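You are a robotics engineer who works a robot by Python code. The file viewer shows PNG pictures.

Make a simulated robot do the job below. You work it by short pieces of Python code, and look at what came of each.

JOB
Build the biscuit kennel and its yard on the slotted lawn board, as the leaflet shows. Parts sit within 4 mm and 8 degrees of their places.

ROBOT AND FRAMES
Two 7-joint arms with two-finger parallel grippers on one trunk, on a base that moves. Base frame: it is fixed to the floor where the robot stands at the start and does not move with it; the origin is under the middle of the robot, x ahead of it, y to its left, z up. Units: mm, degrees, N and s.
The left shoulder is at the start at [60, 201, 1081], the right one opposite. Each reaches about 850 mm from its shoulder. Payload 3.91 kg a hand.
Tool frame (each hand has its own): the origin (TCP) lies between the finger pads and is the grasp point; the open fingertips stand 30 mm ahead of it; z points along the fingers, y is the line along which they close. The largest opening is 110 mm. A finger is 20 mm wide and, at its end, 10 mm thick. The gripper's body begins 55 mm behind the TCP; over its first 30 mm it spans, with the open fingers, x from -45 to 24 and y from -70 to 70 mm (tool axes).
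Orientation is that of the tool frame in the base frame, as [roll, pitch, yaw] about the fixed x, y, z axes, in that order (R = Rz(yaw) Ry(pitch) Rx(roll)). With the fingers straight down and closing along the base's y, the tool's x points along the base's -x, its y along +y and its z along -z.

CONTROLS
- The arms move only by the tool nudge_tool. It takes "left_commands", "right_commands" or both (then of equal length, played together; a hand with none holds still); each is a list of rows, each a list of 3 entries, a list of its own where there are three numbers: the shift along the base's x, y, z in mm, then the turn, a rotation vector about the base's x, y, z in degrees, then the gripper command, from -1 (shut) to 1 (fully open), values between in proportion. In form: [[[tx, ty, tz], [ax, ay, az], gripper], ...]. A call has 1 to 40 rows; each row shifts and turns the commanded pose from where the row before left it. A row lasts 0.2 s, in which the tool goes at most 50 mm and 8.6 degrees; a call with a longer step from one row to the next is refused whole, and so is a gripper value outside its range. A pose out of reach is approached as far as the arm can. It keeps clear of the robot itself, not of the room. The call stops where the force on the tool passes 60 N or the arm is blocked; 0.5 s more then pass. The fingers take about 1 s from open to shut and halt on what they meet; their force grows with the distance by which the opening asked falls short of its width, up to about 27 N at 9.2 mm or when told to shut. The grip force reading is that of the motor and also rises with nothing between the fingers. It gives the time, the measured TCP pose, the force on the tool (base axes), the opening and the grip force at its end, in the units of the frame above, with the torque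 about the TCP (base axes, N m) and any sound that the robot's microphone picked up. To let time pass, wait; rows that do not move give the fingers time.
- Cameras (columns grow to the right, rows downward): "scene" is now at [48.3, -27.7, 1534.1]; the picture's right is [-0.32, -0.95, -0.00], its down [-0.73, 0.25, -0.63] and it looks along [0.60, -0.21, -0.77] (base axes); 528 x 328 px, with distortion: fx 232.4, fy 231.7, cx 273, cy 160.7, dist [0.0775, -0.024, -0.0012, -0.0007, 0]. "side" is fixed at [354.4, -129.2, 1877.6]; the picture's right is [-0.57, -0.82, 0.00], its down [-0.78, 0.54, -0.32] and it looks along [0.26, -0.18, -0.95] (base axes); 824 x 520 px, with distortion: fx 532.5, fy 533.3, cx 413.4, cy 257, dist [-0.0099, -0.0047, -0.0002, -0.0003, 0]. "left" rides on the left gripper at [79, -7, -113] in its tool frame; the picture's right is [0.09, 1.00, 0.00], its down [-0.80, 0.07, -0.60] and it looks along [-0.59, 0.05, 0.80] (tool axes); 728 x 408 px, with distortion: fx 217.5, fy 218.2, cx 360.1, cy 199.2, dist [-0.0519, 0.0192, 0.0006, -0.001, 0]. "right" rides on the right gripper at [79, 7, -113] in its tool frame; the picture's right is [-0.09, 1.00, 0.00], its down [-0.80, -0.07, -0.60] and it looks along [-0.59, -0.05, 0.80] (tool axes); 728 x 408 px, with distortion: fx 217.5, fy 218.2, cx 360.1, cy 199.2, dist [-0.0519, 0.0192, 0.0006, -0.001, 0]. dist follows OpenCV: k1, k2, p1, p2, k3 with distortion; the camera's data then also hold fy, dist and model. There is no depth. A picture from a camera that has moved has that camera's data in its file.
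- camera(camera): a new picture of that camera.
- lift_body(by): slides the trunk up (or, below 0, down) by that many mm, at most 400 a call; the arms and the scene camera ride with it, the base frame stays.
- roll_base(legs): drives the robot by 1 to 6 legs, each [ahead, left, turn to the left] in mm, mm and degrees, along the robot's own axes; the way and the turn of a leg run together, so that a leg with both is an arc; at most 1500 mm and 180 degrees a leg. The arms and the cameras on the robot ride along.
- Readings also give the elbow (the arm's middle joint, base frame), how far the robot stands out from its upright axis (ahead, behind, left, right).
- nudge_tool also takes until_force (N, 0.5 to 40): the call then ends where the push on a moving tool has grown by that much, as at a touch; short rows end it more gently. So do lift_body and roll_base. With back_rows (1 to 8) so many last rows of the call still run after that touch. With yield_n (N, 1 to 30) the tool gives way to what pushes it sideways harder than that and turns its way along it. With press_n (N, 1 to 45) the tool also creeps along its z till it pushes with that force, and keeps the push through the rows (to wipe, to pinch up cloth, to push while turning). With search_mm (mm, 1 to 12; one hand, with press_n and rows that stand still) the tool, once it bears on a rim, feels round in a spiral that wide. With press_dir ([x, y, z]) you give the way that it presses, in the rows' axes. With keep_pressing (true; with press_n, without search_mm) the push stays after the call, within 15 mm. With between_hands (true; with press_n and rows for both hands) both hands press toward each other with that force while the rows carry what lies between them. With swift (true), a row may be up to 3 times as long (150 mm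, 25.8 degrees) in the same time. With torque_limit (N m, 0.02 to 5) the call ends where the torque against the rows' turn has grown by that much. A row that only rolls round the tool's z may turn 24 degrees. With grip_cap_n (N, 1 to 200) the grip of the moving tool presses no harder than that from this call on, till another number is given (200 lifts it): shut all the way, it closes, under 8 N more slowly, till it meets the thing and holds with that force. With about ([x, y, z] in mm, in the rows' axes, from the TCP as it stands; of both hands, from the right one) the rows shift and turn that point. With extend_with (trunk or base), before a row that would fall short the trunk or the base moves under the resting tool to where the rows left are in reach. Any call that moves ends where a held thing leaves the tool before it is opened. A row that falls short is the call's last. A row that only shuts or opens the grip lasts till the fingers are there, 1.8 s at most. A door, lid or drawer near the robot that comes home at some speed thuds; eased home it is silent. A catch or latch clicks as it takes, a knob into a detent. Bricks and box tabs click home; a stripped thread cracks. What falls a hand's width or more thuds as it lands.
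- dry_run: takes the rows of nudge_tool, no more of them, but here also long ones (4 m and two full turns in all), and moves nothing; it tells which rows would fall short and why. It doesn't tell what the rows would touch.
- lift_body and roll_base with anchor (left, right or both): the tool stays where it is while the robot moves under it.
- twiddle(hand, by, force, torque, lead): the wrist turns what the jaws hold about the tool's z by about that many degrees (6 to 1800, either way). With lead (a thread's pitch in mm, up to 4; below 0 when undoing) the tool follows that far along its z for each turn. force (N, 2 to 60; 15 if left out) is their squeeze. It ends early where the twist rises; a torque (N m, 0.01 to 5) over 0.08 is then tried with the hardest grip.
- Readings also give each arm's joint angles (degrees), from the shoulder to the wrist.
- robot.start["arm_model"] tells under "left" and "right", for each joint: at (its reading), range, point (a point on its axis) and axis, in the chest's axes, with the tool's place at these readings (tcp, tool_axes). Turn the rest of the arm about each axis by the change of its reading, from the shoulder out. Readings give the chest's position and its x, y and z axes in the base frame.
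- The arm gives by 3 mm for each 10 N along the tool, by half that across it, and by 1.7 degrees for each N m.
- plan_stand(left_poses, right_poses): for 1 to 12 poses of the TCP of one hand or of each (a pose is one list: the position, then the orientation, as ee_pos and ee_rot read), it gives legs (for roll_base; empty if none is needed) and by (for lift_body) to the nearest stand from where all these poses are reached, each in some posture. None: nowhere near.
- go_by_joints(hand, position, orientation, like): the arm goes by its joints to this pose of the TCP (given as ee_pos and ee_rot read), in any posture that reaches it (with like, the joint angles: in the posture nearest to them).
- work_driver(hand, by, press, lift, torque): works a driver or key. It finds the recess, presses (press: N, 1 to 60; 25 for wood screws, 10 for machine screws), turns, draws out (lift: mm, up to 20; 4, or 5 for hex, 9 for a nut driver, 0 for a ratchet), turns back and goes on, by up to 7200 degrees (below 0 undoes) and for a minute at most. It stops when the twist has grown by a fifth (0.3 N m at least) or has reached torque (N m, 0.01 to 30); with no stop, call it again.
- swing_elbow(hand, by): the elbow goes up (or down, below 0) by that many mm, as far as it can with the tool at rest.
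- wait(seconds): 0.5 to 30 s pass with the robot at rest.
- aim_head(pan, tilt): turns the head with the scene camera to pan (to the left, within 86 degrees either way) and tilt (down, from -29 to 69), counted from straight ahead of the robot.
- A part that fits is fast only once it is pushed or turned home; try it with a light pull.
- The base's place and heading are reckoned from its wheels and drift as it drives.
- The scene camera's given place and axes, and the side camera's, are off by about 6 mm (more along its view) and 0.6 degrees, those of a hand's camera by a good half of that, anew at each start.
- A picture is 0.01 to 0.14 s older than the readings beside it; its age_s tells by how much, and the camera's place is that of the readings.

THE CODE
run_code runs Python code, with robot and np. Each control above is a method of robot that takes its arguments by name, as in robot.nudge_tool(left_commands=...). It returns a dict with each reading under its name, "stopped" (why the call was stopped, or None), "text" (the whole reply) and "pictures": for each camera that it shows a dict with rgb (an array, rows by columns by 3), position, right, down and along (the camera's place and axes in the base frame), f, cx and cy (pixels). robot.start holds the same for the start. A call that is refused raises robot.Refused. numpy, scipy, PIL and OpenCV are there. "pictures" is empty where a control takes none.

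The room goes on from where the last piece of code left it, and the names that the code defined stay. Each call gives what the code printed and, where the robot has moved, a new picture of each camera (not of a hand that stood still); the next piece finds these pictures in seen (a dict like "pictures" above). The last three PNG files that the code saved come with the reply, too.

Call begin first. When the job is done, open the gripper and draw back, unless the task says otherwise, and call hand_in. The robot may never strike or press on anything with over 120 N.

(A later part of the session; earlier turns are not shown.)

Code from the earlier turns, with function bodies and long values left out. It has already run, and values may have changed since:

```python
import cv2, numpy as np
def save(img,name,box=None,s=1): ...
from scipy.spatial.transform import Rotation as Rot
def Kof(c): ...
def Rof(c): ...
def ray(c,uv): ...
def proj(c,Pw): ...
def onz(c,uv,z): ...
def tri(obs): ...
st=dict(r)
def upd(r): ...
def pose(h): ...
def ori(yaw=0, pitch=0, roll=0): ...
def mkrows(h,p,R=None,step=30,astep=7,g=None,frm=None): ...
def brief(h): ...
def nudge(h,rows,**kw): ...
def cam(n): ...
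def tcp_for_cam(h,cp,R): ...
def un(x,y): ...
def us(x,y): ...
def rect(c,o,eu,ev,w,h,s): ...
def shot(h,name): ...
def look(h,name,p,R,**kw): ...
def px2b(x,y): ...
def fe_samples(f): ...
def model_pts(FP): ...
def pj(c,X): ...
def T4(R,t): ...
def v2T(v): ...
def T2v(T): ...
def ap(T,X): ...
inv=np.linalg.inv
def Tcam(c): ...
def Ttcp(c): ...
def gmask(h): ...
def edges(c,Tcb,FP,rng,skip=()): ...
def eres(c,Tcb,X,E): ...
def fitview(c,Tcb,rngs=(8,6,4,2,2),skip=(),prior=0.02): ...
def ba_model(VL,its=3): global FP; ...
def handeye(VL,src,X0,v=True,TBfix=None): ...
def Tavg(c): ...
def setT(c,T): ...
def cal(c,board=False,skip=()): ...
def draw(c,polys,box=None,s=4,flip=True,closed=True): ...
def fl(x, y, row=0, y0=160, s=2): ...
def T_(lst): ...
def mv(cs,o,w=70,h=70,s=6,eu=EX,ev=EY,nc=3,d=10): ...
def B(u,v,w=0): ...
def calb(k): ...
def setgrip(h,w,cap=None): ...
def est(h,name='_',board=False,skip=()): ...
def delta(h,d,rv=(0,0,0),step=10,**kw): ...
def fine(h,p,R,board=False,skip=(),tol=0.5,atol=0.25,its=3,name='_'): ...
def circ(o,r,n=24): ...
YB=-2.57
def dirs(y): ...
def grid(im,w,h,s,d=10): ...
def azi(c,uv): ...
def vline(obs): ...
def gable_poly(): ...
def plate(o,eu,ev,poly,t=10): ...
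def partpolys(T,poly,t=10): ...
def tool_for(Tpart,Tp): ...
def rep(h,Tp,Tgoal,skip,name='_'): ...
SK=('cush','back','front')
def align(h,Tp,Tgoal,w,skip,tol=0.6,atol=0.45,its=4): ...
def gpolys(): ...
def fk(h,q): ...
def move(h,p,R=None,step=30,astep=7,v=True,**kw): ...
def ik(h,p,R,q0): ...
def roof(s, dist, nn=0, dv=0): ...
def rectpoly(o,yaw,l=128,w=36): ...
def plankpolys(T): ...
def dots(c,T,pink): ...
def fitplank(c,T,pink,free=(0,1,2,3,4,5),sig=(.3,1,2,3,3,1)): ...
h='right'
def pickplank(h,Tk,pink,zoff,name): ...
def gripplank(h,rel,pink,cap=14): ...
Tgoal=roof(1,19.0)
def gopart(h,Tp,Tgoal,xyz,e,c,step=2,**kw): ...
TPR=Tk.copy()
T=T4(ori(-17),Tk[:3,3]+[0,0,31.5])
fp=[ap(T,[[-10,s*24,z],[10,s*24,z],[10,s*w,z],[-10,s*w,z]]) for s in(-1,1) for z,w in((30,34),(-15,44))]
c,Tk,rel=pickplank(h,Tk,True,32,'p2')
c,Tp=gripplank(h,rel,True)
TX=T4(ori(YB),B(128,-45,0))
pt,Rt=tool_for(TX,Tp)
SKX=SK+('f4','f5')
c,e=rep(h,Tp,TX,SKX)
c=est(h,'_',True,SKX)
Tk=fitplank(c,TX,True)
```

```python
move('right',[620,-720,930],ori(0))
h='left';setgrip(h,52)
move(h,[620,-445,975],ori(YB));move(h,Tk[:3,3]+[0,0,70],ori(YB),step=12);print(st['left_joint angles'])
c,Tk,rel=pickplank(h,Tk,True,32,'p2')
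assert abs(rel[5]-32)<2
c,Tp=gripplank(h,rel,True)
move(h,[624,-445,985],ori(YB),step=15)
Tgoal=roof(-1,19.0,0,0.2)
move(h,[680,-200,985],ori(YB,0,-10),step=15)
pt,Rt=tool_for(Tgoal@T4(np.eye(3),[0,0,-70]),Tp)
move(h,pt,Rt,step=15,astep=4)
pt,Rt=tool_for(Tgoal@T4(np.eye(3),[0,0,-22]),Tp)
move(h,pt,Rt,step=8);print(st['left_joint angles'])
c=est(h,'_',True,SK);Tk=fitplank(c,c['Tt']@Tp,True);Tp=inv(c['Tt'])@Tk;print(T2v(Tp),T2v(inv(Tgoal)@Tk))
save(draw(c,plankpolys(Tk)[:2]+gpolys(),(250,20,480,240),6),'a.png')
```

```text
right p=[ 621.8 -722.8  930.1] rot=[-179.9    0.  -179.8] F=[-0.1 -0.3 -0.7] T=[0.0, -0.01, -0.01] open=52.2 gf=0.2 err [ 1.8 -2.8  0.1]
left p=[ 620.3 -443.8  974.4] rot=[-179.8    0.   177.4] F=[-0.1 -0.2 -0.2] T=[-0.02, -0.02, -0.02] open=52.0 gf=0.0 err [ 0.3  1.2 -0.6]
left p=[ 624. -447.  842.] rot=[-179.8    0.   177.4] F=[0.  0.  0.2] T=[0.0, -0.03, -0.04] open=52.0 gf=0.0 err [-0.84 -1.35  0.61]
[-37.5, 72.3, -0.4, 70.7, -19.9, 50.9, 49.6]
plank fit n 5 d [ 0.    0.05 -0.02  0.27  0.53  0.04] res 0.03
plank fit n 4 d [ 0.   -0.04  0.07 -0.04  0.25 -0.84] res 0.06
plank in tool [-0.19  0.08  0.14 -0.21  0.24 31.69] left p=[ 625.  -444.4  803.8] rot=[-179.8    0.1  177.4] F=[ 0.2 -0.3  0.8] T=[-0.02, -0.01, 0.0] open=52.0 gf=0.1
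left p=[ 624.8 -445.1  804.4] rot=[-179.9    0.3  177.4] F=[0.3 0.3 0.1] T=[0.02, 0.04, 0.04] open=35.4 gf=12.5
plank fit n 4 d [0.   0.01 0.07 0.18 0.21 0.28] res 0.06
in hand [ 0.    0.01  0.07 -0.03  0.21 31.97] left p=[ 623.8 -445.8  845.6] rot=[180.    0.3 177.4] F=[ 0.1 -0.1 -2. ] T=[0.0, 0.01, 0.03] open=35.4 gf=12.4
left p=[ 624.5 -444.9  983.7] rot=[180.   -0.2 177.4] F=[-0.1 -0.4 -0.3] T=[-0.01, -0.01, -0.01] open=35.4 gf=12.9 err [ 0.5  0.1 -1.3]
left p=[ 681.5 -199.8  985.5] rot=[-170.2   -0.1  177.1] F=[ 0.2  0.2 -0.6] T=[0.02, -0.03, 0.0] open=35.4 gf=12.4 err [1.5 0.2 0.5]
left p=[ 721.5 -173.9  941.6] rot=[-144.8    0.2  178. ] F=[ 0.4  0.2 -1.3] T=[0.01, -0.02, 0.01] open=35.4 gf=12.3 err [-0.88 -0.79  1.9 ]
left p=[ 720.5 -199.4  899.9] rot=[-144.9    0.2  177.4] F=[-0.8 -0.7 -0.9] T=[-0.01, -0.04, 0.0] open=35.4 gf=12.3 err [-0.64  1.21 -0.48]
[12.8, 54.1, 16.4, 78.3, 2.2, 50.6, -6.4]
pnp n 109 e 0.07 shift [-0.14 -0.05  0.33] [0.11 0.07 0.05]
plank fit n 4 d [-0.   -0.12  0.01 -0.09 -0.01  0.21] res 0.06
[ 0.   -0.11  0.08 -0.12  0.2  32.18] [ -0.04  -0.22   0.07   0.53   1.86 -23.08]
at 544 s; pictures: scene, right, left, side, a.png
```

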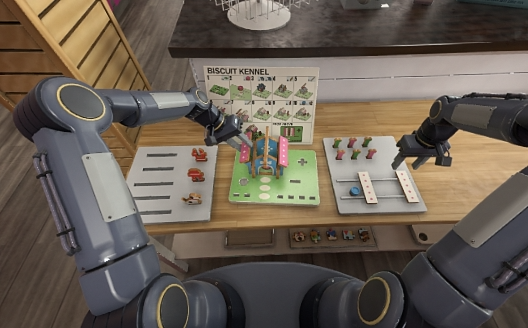

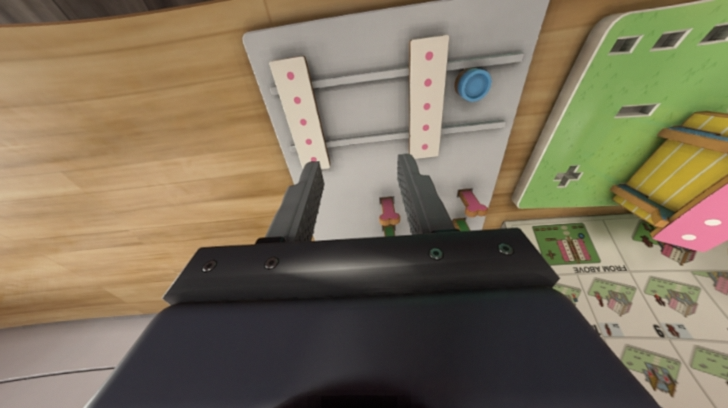

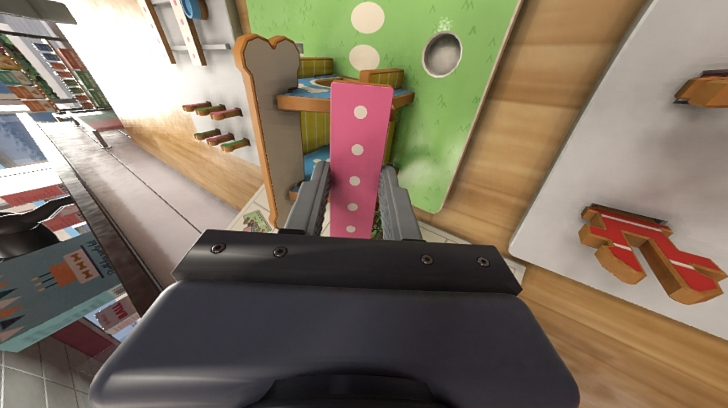

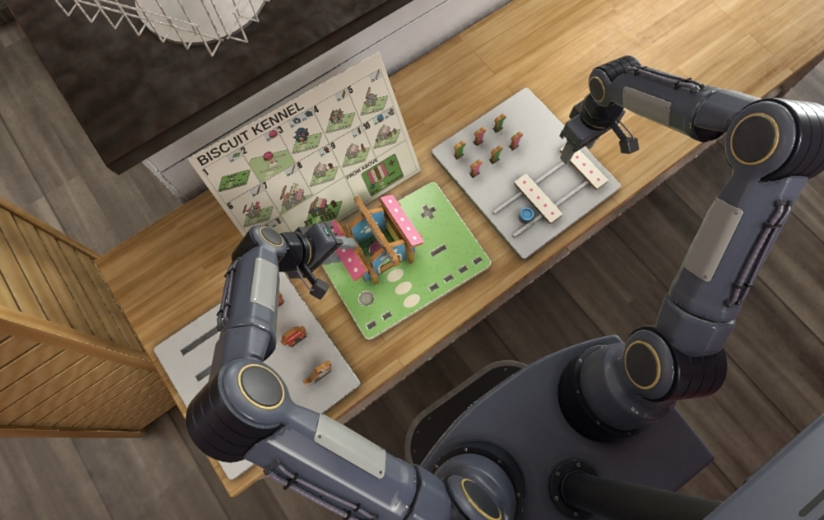

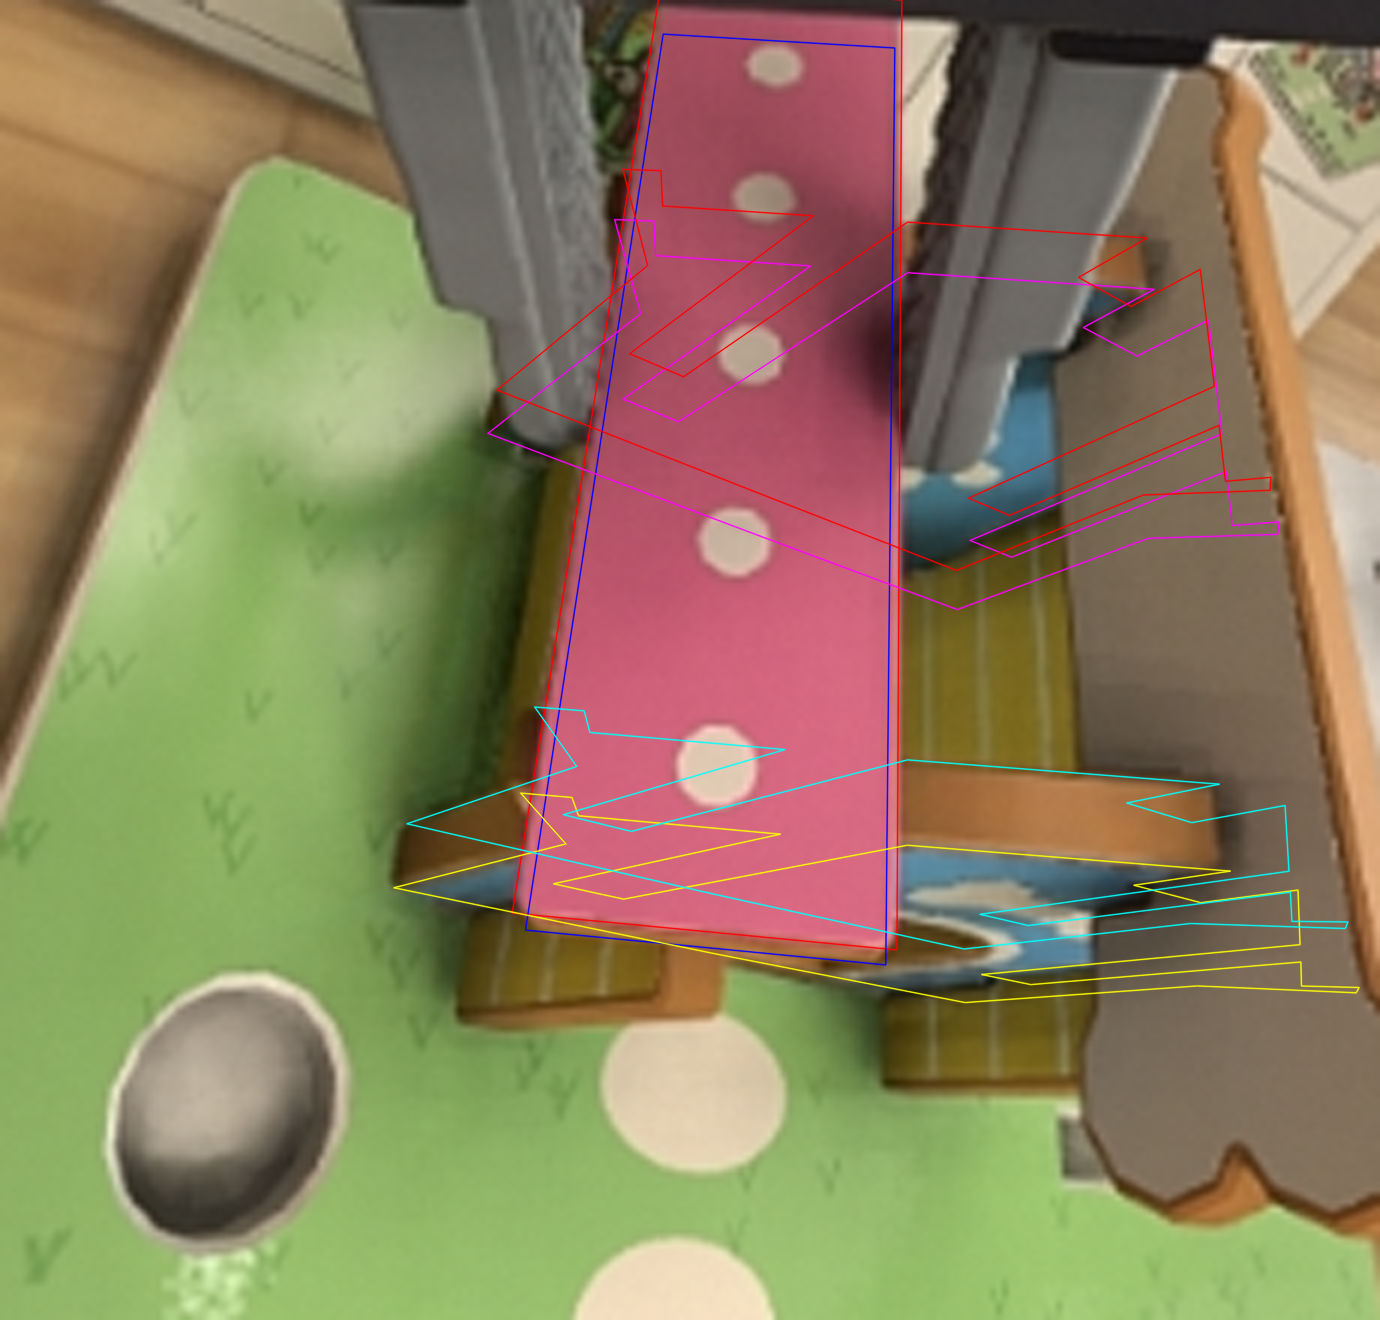

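```python
c,e=rep(h,Tp,Tgoal,SK)
gopart(h,Tp,Tgoal,[0,-1.5,-12],e,c,until_force=3);c,e=rep(h,Tp,Tgoal,SK)
gopart(h,Tp,Tgoal,[0,-1.0,-3],e,c,until_force=3);c,e=rep(h,Tp,Tgoal,SK)
gopart(h,Tp,Tgoal,[0,e[4],1.5],e,c,step=.7,until_force=2.5);c,e=rep(h,Tp,Tgoal,SK)
assert e[5]>-2.2
gopart(h,Tp,Tgoal,[0,0.4,-0.8],e,c,step=.7,until_force=2.5);c,e=rep(h,Tp,Tgoal,SK)
setgrip(h,48)
c=est(h,'_',True,SK);Tk=fitplank(c,c['Tt']@Tp,True);print(T2v(inv(roof(-1,18))@Tk))
delta(h,-Tgoal[:3,2]*45,step=8)
c=est(h,'pl',True,SK);Tk=fitplank(c,Tk,True);print(T2v(inv(roof(-1,18))@Tk));TPL=Tk.copy()
save(draw(c,plankpolys(Tk)[:2],(250,20,480,240),6),'a.png')
```

```text
pnp n 109 e 0.1 shift [-0.2  -0.03  0.26] [0.12 0.14 0.07]
part err (rot,uvw) [ -0.04  -0.22   0.04   0.48   1.89 -23.08] left p=[ 720.5 -199.2  900.2] rot=[-144.9    0.2  177.4] F=[-0.7 -0.1  0.8] T=[-0.01, 0.03, -0.02] open=35.4 gf=12.8
pnp n 107 e 0.11 shift [-0.04 -0.24  0.3 ] [0.13 0.03 0.05]
part err (rot,uvw) [ -0.01  -0.22   0.09   0.36  -1.54 -11.37] left p=[ 720.6 -207.7  893. ] rot=[-144.9    0.1  177.4] F=[-0.8 -0.9 -0.6] T=[0.0, -0.01, -0.01] open=35.4 gf=12.7
pnp n 105 e 0.09 shift [ 0.29 -0.8   0.92] [0.23 0.04 0.07]
part err (rot,uvw) [-0.1  -0.2   0.05 -0.61 -1.46 -1.92] left p=[ 721.  -212.8  883.9] rot=[-144.9    0.1  177.4] F=[ 0.1  0.4 -1.1] T=[0.03, 0.02, -0.02] open=35.4 gf=12.7
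STOPPED: stopped in row 4 (left hand): the force on the tool changed by as much as was asked; the commanded pose now lies on the row's line, as far along as the tool got
pnp n 105 e 0.11 shift [ 0.17 -0.78  0.27] [0.3  0.09 0.03]
part err (rot,uvw) [-0.18 -0.1   0.05 -0.64 -1.4  -1.33] left p=[ 721.4 -213.2  884.8] rot=[-144.9    0.1  177.4] F=[-0.2  1.1  0.8] T=[0.04, 0.01, -0.02] open=35.4 gf=13.0
pnp n 106 e 0.1 shift [0.15 0.48 1.18] [0.19 0.05 0.06]
part err (rot,uvw) [-0.13 -0.17  0.08 -0.23  0.51 -1.46] left p=[ 721.3 -212.4  883. ] rot=[-144.9    0.1  177.4] F=[0.5 0.8 0.9] T=[0.02, 0.05, -0.02] open=35.4 gf=12.5
pnp n 106 e 0.11 shift [-0.03  0.34  0.43] [ 0.11  0.04 -0.09]
plank fit n 4 d [ 0.   -0.13 -0.09 -0.28  0.81 -0.47] res 0.03
[-0.13 -0.24 -0.02 -0.68  0.41 -1.05]
pnp n 106 e 0.12 shift [-0.21 -0.41 -0.42] [ 0.03  0.1  -0.04]
plank fit n 5 d [ 0.    0.03 -0.05  0.03  0.17 -0.1 ] res 0.075
[-0.13 -0.21 -0.07 -0.65  0.58 -1.16]
at 555 s; pictures: scene, left, side, a.png
```

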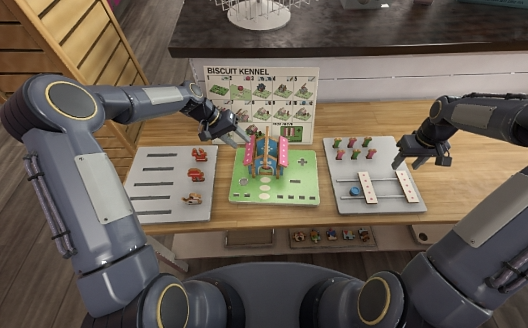

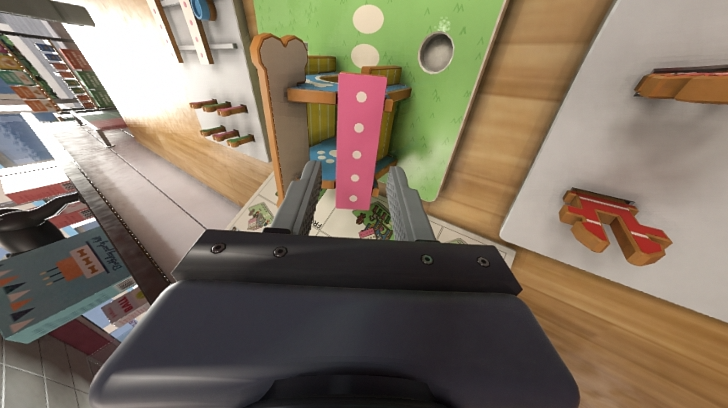

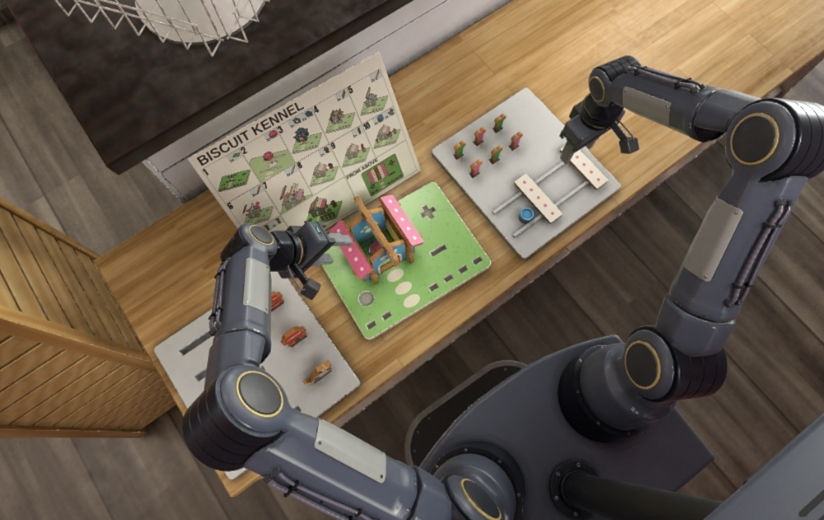

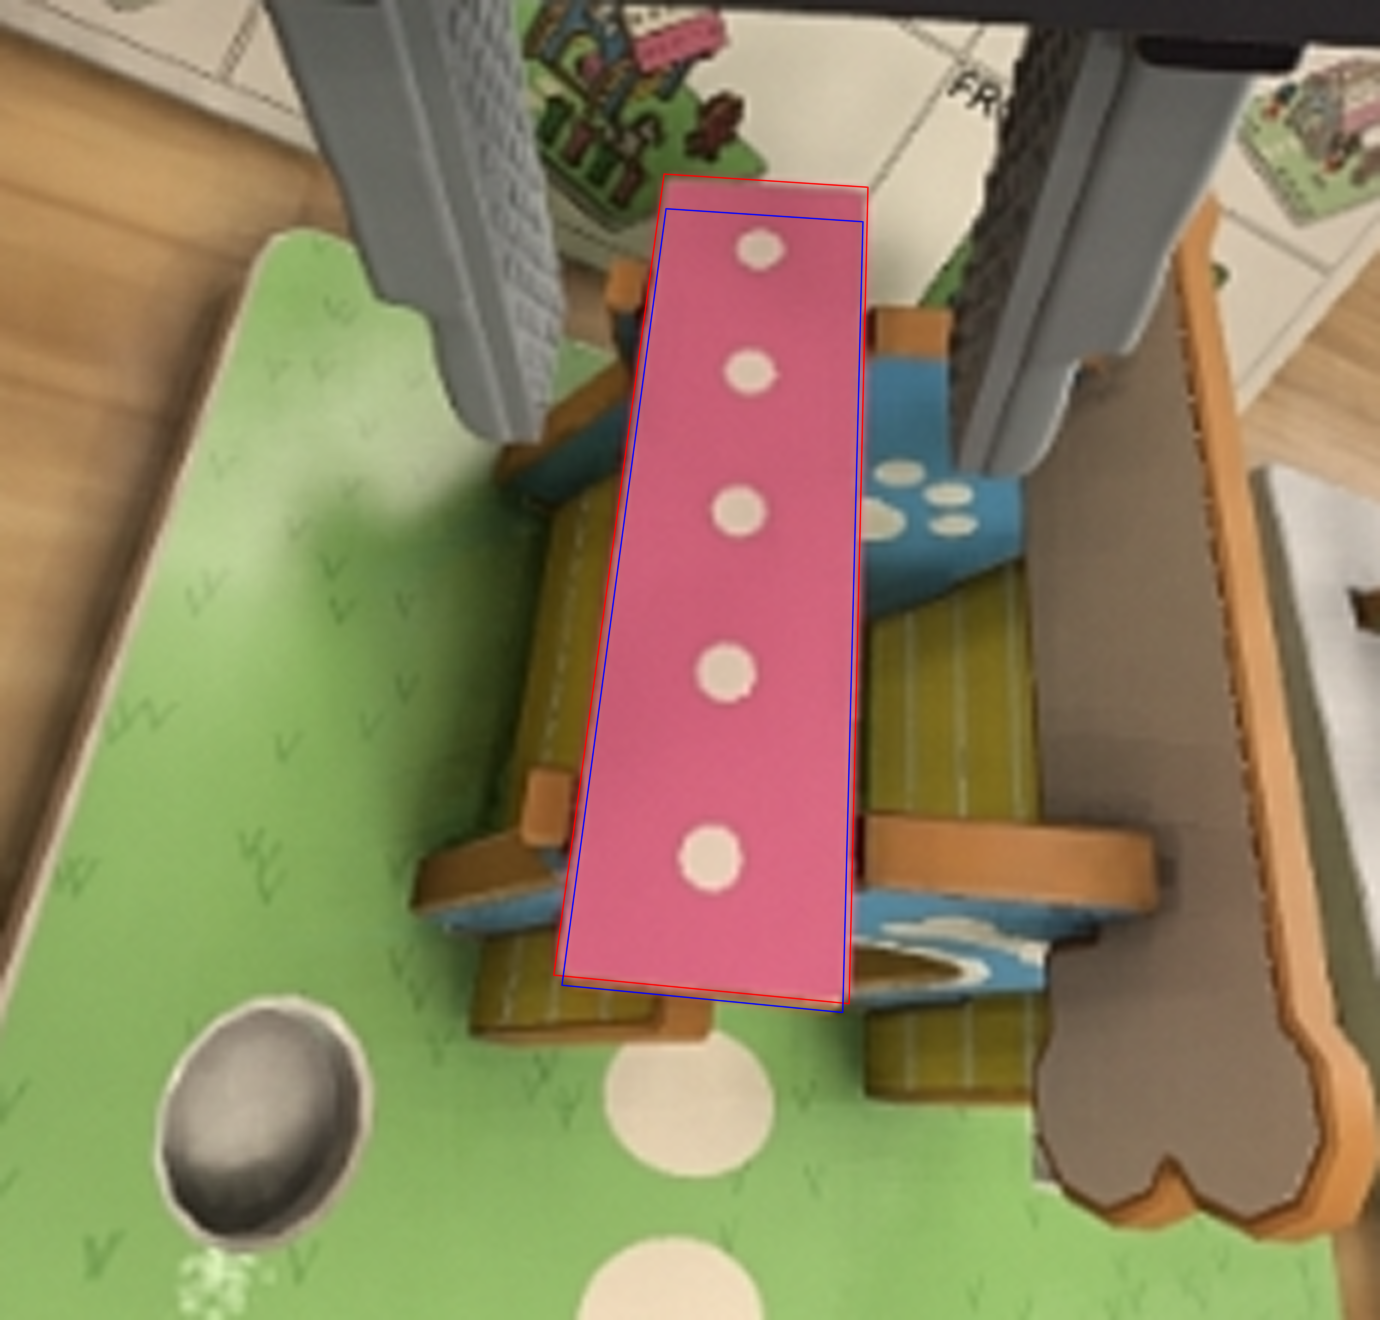

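```python
move('left',[680,-100,980],ori(YB,0,-10),step=20);move('left',[600,-60,960],ori(0),step=20)
h='right';setgrip(h,50)
Tk=T4(ori(2.2),[619.2,-787.7,775.5])
move(h,Tk[:3,3]+[0,0,110],ori(2.2));move(h,Tk[:3,3]+[0,0,55],ori(2.2),step=12)
c,Tk,rel=pickplank(h,Tk,False,35,'w2')
for i in range(3):
    if abs(rel[5]-34.5)<0.5 and abs(rel[3])<2: break
    delta(h,c['Tt'][:3,:3]@np.array([rel[3],rel[4],rel[5]-34.5]));c=est(h);Tk=fitplank(c,Tk,False);rel=T2v(inv(c['Tt'])@Tk);print(rel)
c,Tp=gripplank(h,rel,False)
save(draw(c,plankpolys(c['Tt']@Tp)[:2],(250,20,480,240),6),'a.png')
```

```text
left p=[679.8 -99.4 978.3] rot=[-169.9   -0.3  177.3] F=[-0.5  0.5  0.2] T=[0.01, -0.01, -0.03] open=48.4 gf=0.0 err [-0.2  0.6 -1.7]
left p=[599.5 -60.6 960.3] rot=[-179.9    0.  -179.9] F=[-0.3 -0.2 -0.5] T=[-0.02, -0.04, -0.01] open=48.4 gf=0.0 err [-0.5 -0.6  0.3]
right p=[ 617.5 -789.   886.8] rot=[-180.     0.2 -178. ] F=[-0.2  0.6  0.7] T=[-0.01, -0.03, 0.02] open=50.3 gf=0.1 err [-1.7 -1.3  1.3]
right p=[ 620.4 -785.5  828.9] rot=[ 180.     0.1 -177.4] F=[-0.4 -0.6  0.4] T=[-0.03, 0.02, -0.03] open=50.3 gf=0.0 err [ 1.2  2.2 -1.6]
plank fit n 5 d [ 0.    0.01 -0.11  0.36  0.19  0.  ] res 0.03
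plank fit n 5 d [ 0.   -0.01  0.02 -0.53  0.43 -0.48] res 0.045
plank in tool [ 0.24  0.03 -0.25  0.35  1.37 35.53] right p=[ 620.5 -789.2  811.6] rot=[ 179.7    0.  -178. ] F=[-0.5 -0.3 -0.2] T=[0.02, 0.0, 0.0] open=50.3 gf=0.1
plank fit n 4 d [-0.    0.18  0.04 -0.09 -0.31  0.72] res 0.06
[ 0.21  0.25 -0.25 -0.64 -0.18 34.51]
right p=[ 620.5 -788.   808.1] rot=[-180.    -0.1 -177.9] F=[-0.5 -0.3  0.5] T=[0.0, -0.02, 0.0] open=35.4 gf=11.8
plank fit n 4 d [ 0.   -0.16 -0.03  0.69  0.14 -0.63] res 0.06
in hand [ 0.   -0.16 -0.03  0.06  0.14 33.88] right p=[ 617.3 -786.8  850.8] rot=[-179.9    0.  -178. ] F=[-0.2  0.5 -0.8] T=[0.0, -0.03, -0.02] open=35.6 gf=12.2
at 570 s; pictures: scene, right, left, side, a.png
```

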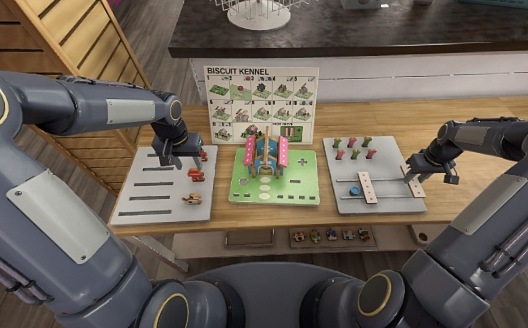

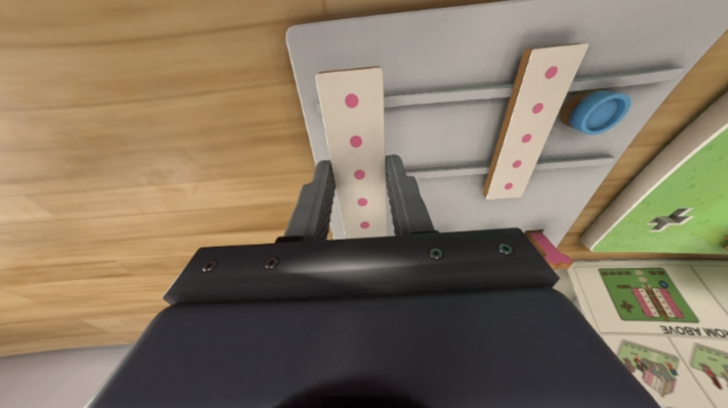

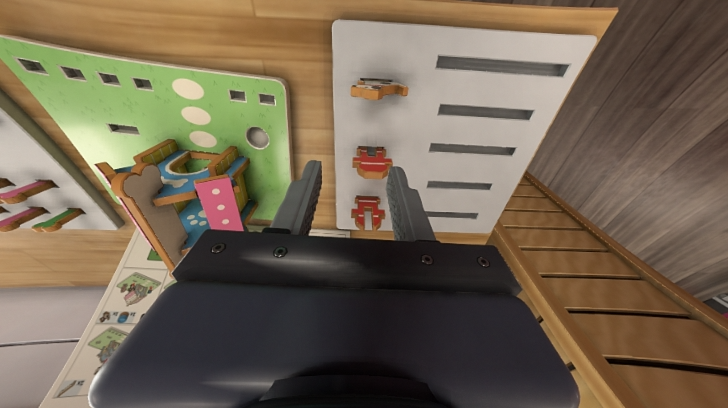

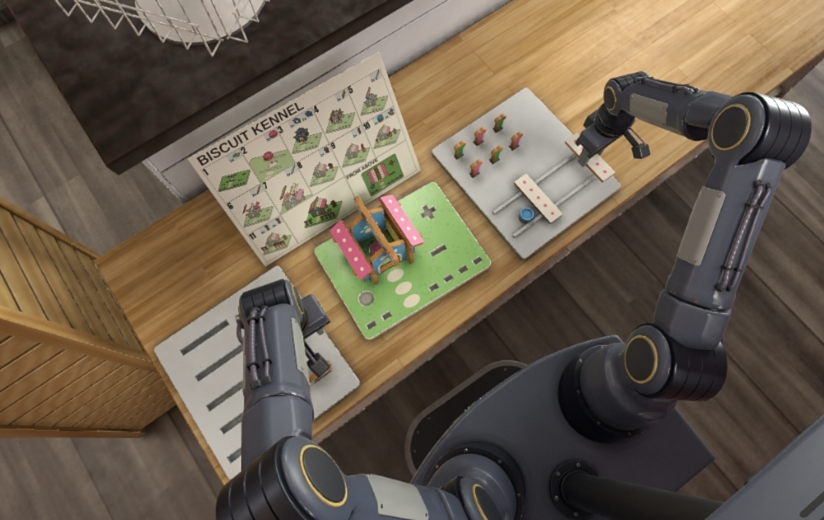

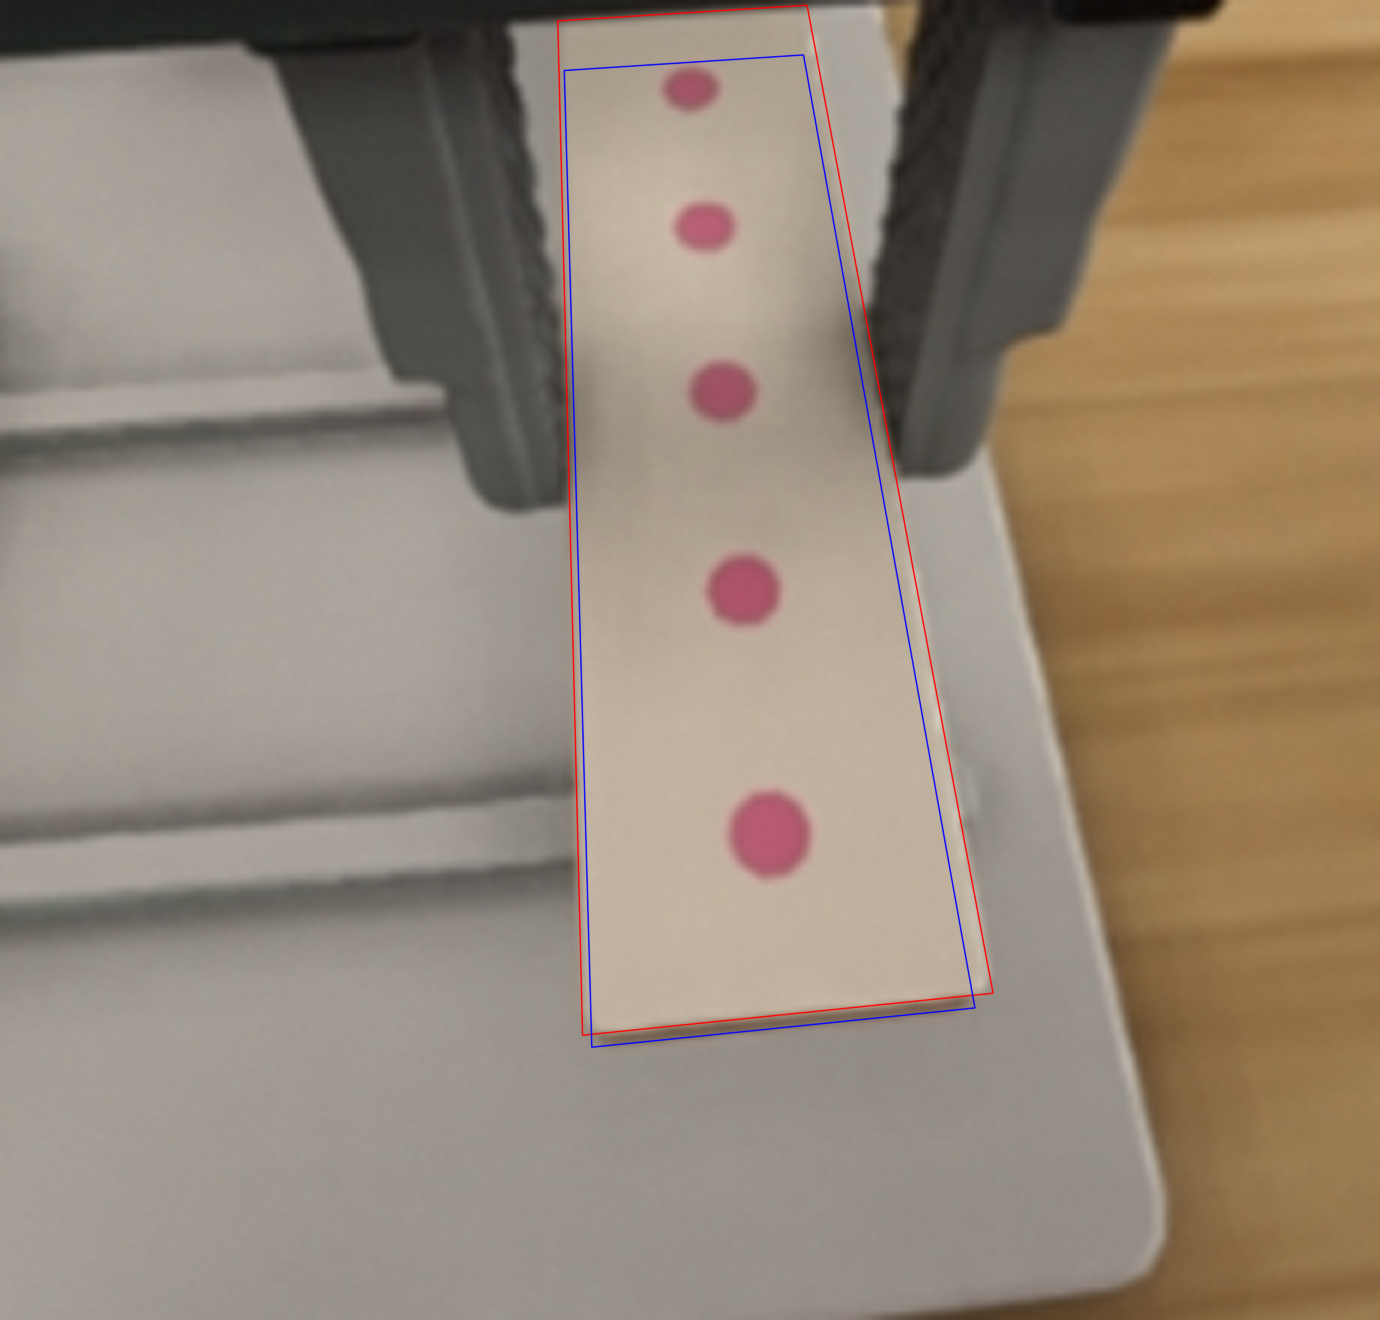

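```python
move(h,[640,-620,950],ori(YB,0,10),step=15)
Tgoal=roof(1,18)@T4(np.eye(3),[-0.4,0.3+36,-0.6])
pt,Rt=tool_for(Tgoal@T4(np.eye(3),[0,0,-70]),Tp)
move(h,pt,Rt,step=15,astep=4)
pt,Rt=tool_for(Tgoal@T4(np.eye(3),[0,0,-24]),Tp)
move(h,pt,Rt,step=8);print(st['right_joint angles'])
c=est(h,'_',True,SK);Tk=fitplank(c,c['Tt']@Tp,False);Tp=inv(c['Tt'])@Tk;print(T2v(Tp),T2v(inv(Tgoal)@Tk))
c,e=rep(h,Tp,Tgoal,SK)
for i in range(3):
    gopart(h,Tp,Tgoal,[0,1.3,-13],e,c,until_force=2.5);c,e=rep(h,Tp,Tgoal,SK)
    if abs(e[4]-1.3)<.6 and abs(e[3])<1.2: break
save(draw(c,plankpolys(c['Tt']@Tp)[:2]+plankpolys(TPR)[:1],(250,20,480,240),6),'a.png')
```

```text
right p=[ 641.4 -619.7  951.9] rot=[170.1   0.  177.6] F=[-0.8 -0.7 -0.4] T=[0.02, -0.02, -0.04] open=35.6 gf=12.0 err [1.4 0.3 1.9]
right p=[ 714.6 -375.1  961.9] rot=[145.1  -0.3 177.6] F=[-0.6 -0.8 -0.5] T=[-0.01, -0.02, 0.01] open=35.6 gf=11.6 err [ 0.78 -2.67  0.1 ]
right p=[ 713.1 -346.   924. ] rot=[145.1   0.  177. ] F=[-0.5  0.1 -0.4] T=[0.01, 0.05, -0.03] open=35.6 gf=11.8 err [-1.91  0.07 -0.12]
[6.0, 52.6, 18.3, 82.4, 0.4, 43.4, 7.1]
pnp n 150 e 0.11 shift [ 0.4  -0.27  0.51] [ 0.05 -0.03 -0.03]
plank fit n 4 d [ 0.    0.17  0.    0.11  0.02 -0.2 ] res 0.06
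[ 0.    0.01 -0.03  0.17  0.16 33.68] [  0.09  -0.26   0.37   1.86  -0.25 -23.48]
pnp n 149 e 0.11 shift [ 0.56 -0.35  0.55] [ 0.07  0.01 -0.03]
part err (rot,uvw) [  0.07  -0.23   0.4    1.71  -0.29 -23.62] right p=[ 712.9 -345.7  924. ] rot=[145.1   0.  177. ] F=[ 1.2 -0.6 -0.6] T=[0.01, 0.0, 0.0] open=35.6 gf=12.1
pnp n 146 e 0.13 shift [ 0.7  -0.94  0.26] [-0.07  0.08 -0.09]
part err (rot,uvw) [  0.16   0.12   0.01  -0.57   0.55 -12.32] right p=[ 716.9 -338.7  915. ] rot=[145.1   0.  177.6] F=[-0.8  0.  -0.8] T=[-0.01, -0.04, 0.02] open=35.6 gf=11.5
pnp n 147 e 0.14 shift [ 0.78 -0.88  0.22] [-0.09  0.1  -0.09]
part err (rot,uvw) [  0.18   0.14   0.02  -0.58   0.55 -12.24] right p=[ 716.8 -338.7  915. ] rot=[145.1   0.  177.6] F=[ 0.2 -0.4  0. ] T=[-0.02, 0.03, -0.01] open=35.6 gf=12.2
pnp n 148 e 0.09 shift [ 0.11 -0.85  0.45] [ 0.11  0.02 -0.05]
part err (rot,uvw) [  0.01   0.06  -0.02   0.6    1.29 -13.66] right p=[ 715.6 -337.1  916.4] rot=[145.1   0.  177.6] F=[0.8 1.5 0.2] T=[-0.01, 0.02, -0.03] open=35.6 gf=11.9
at 585 s; pictures: scene, right, side, a.png
```

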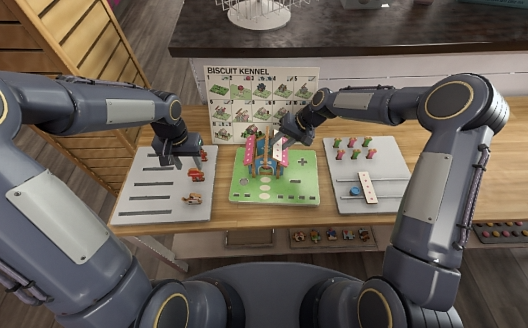

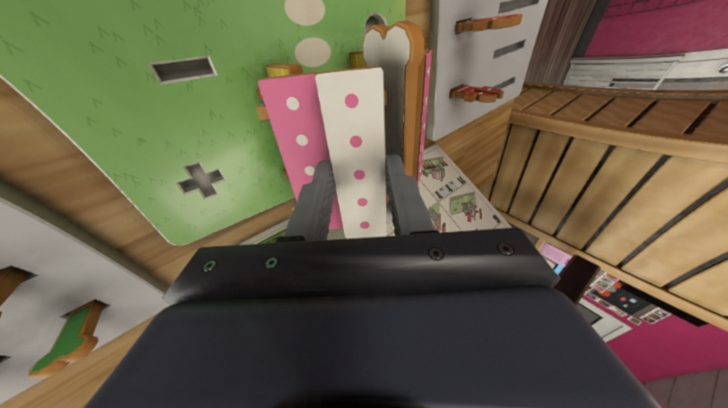

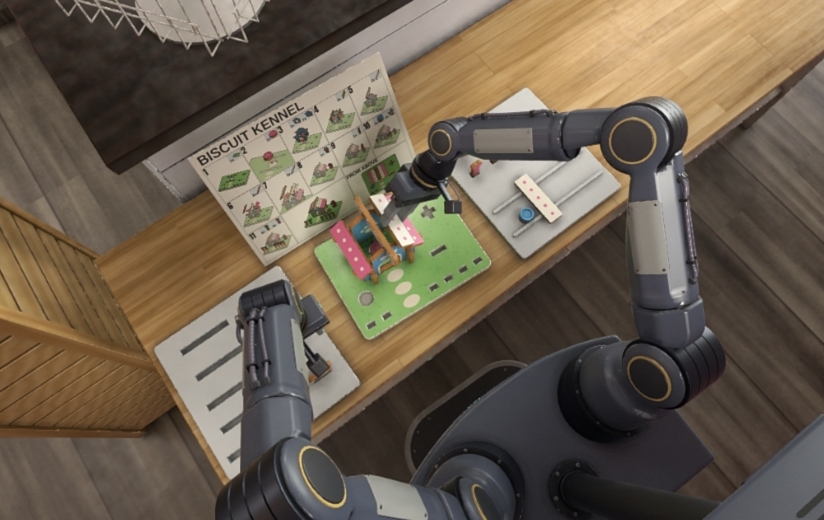

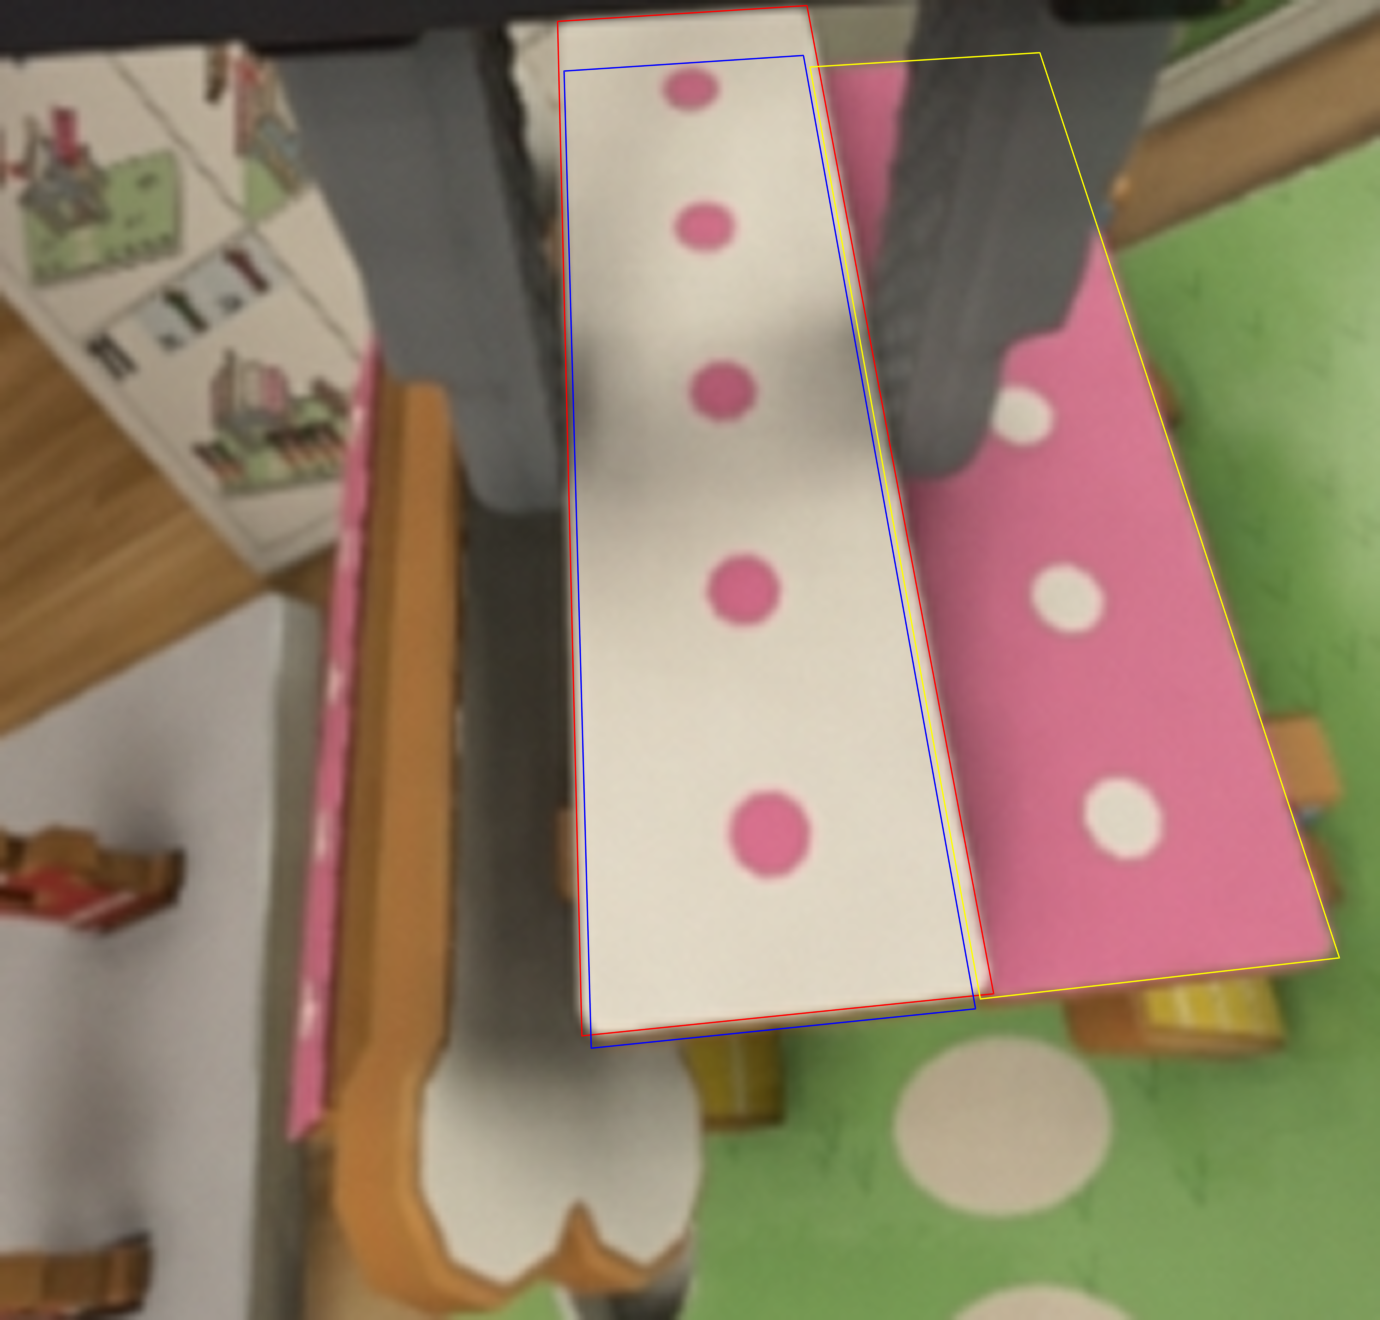

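```python
gopart(h,Tp,Tgoal,[0,1.2,-7.0],e,c,step=1,until_force=2.0);c,e=rep(h,Tp,Tgoal,SK)
Tk=fitplank(c,c['Tt']@Tp,False);print(T2v(inv(Tgoal)@Tk),T2v(inv(c['Tt'])@Tk))
save(draw(c,plankpolys(c['Tt']@Tp)[:2]+plankpolys(TPR)[:1],(250,20,480,240),6),'a.png')
```

```text
pnp n 146 e 0.1 shift [-0.11 -0.45  0.8 ] [ 0.02  0.08 -0.07]
part err (rot,uvw) [ 0.12  0.05 -0.03 -0.14  1.09 -6.63] right p=[ 716.  -334.9  909.5] rot=[145.1   0.  177.6] F=[-0.4 -0.3  0.2] T=[-0.04, 0.03, -0.05] open=35.6 gf=12.3
plank fit n 4 d [ 0.    0.06 -0.01  0.04  0.01 -0.07] res 0.06
[ 0.12  0.12 -0.04 -0.1   1.1  -6.7 ] [ 0.    0.07 -0.04  0.21  0.17 33.61]
at 587 s; pictures: scene, right, side, a.png
```

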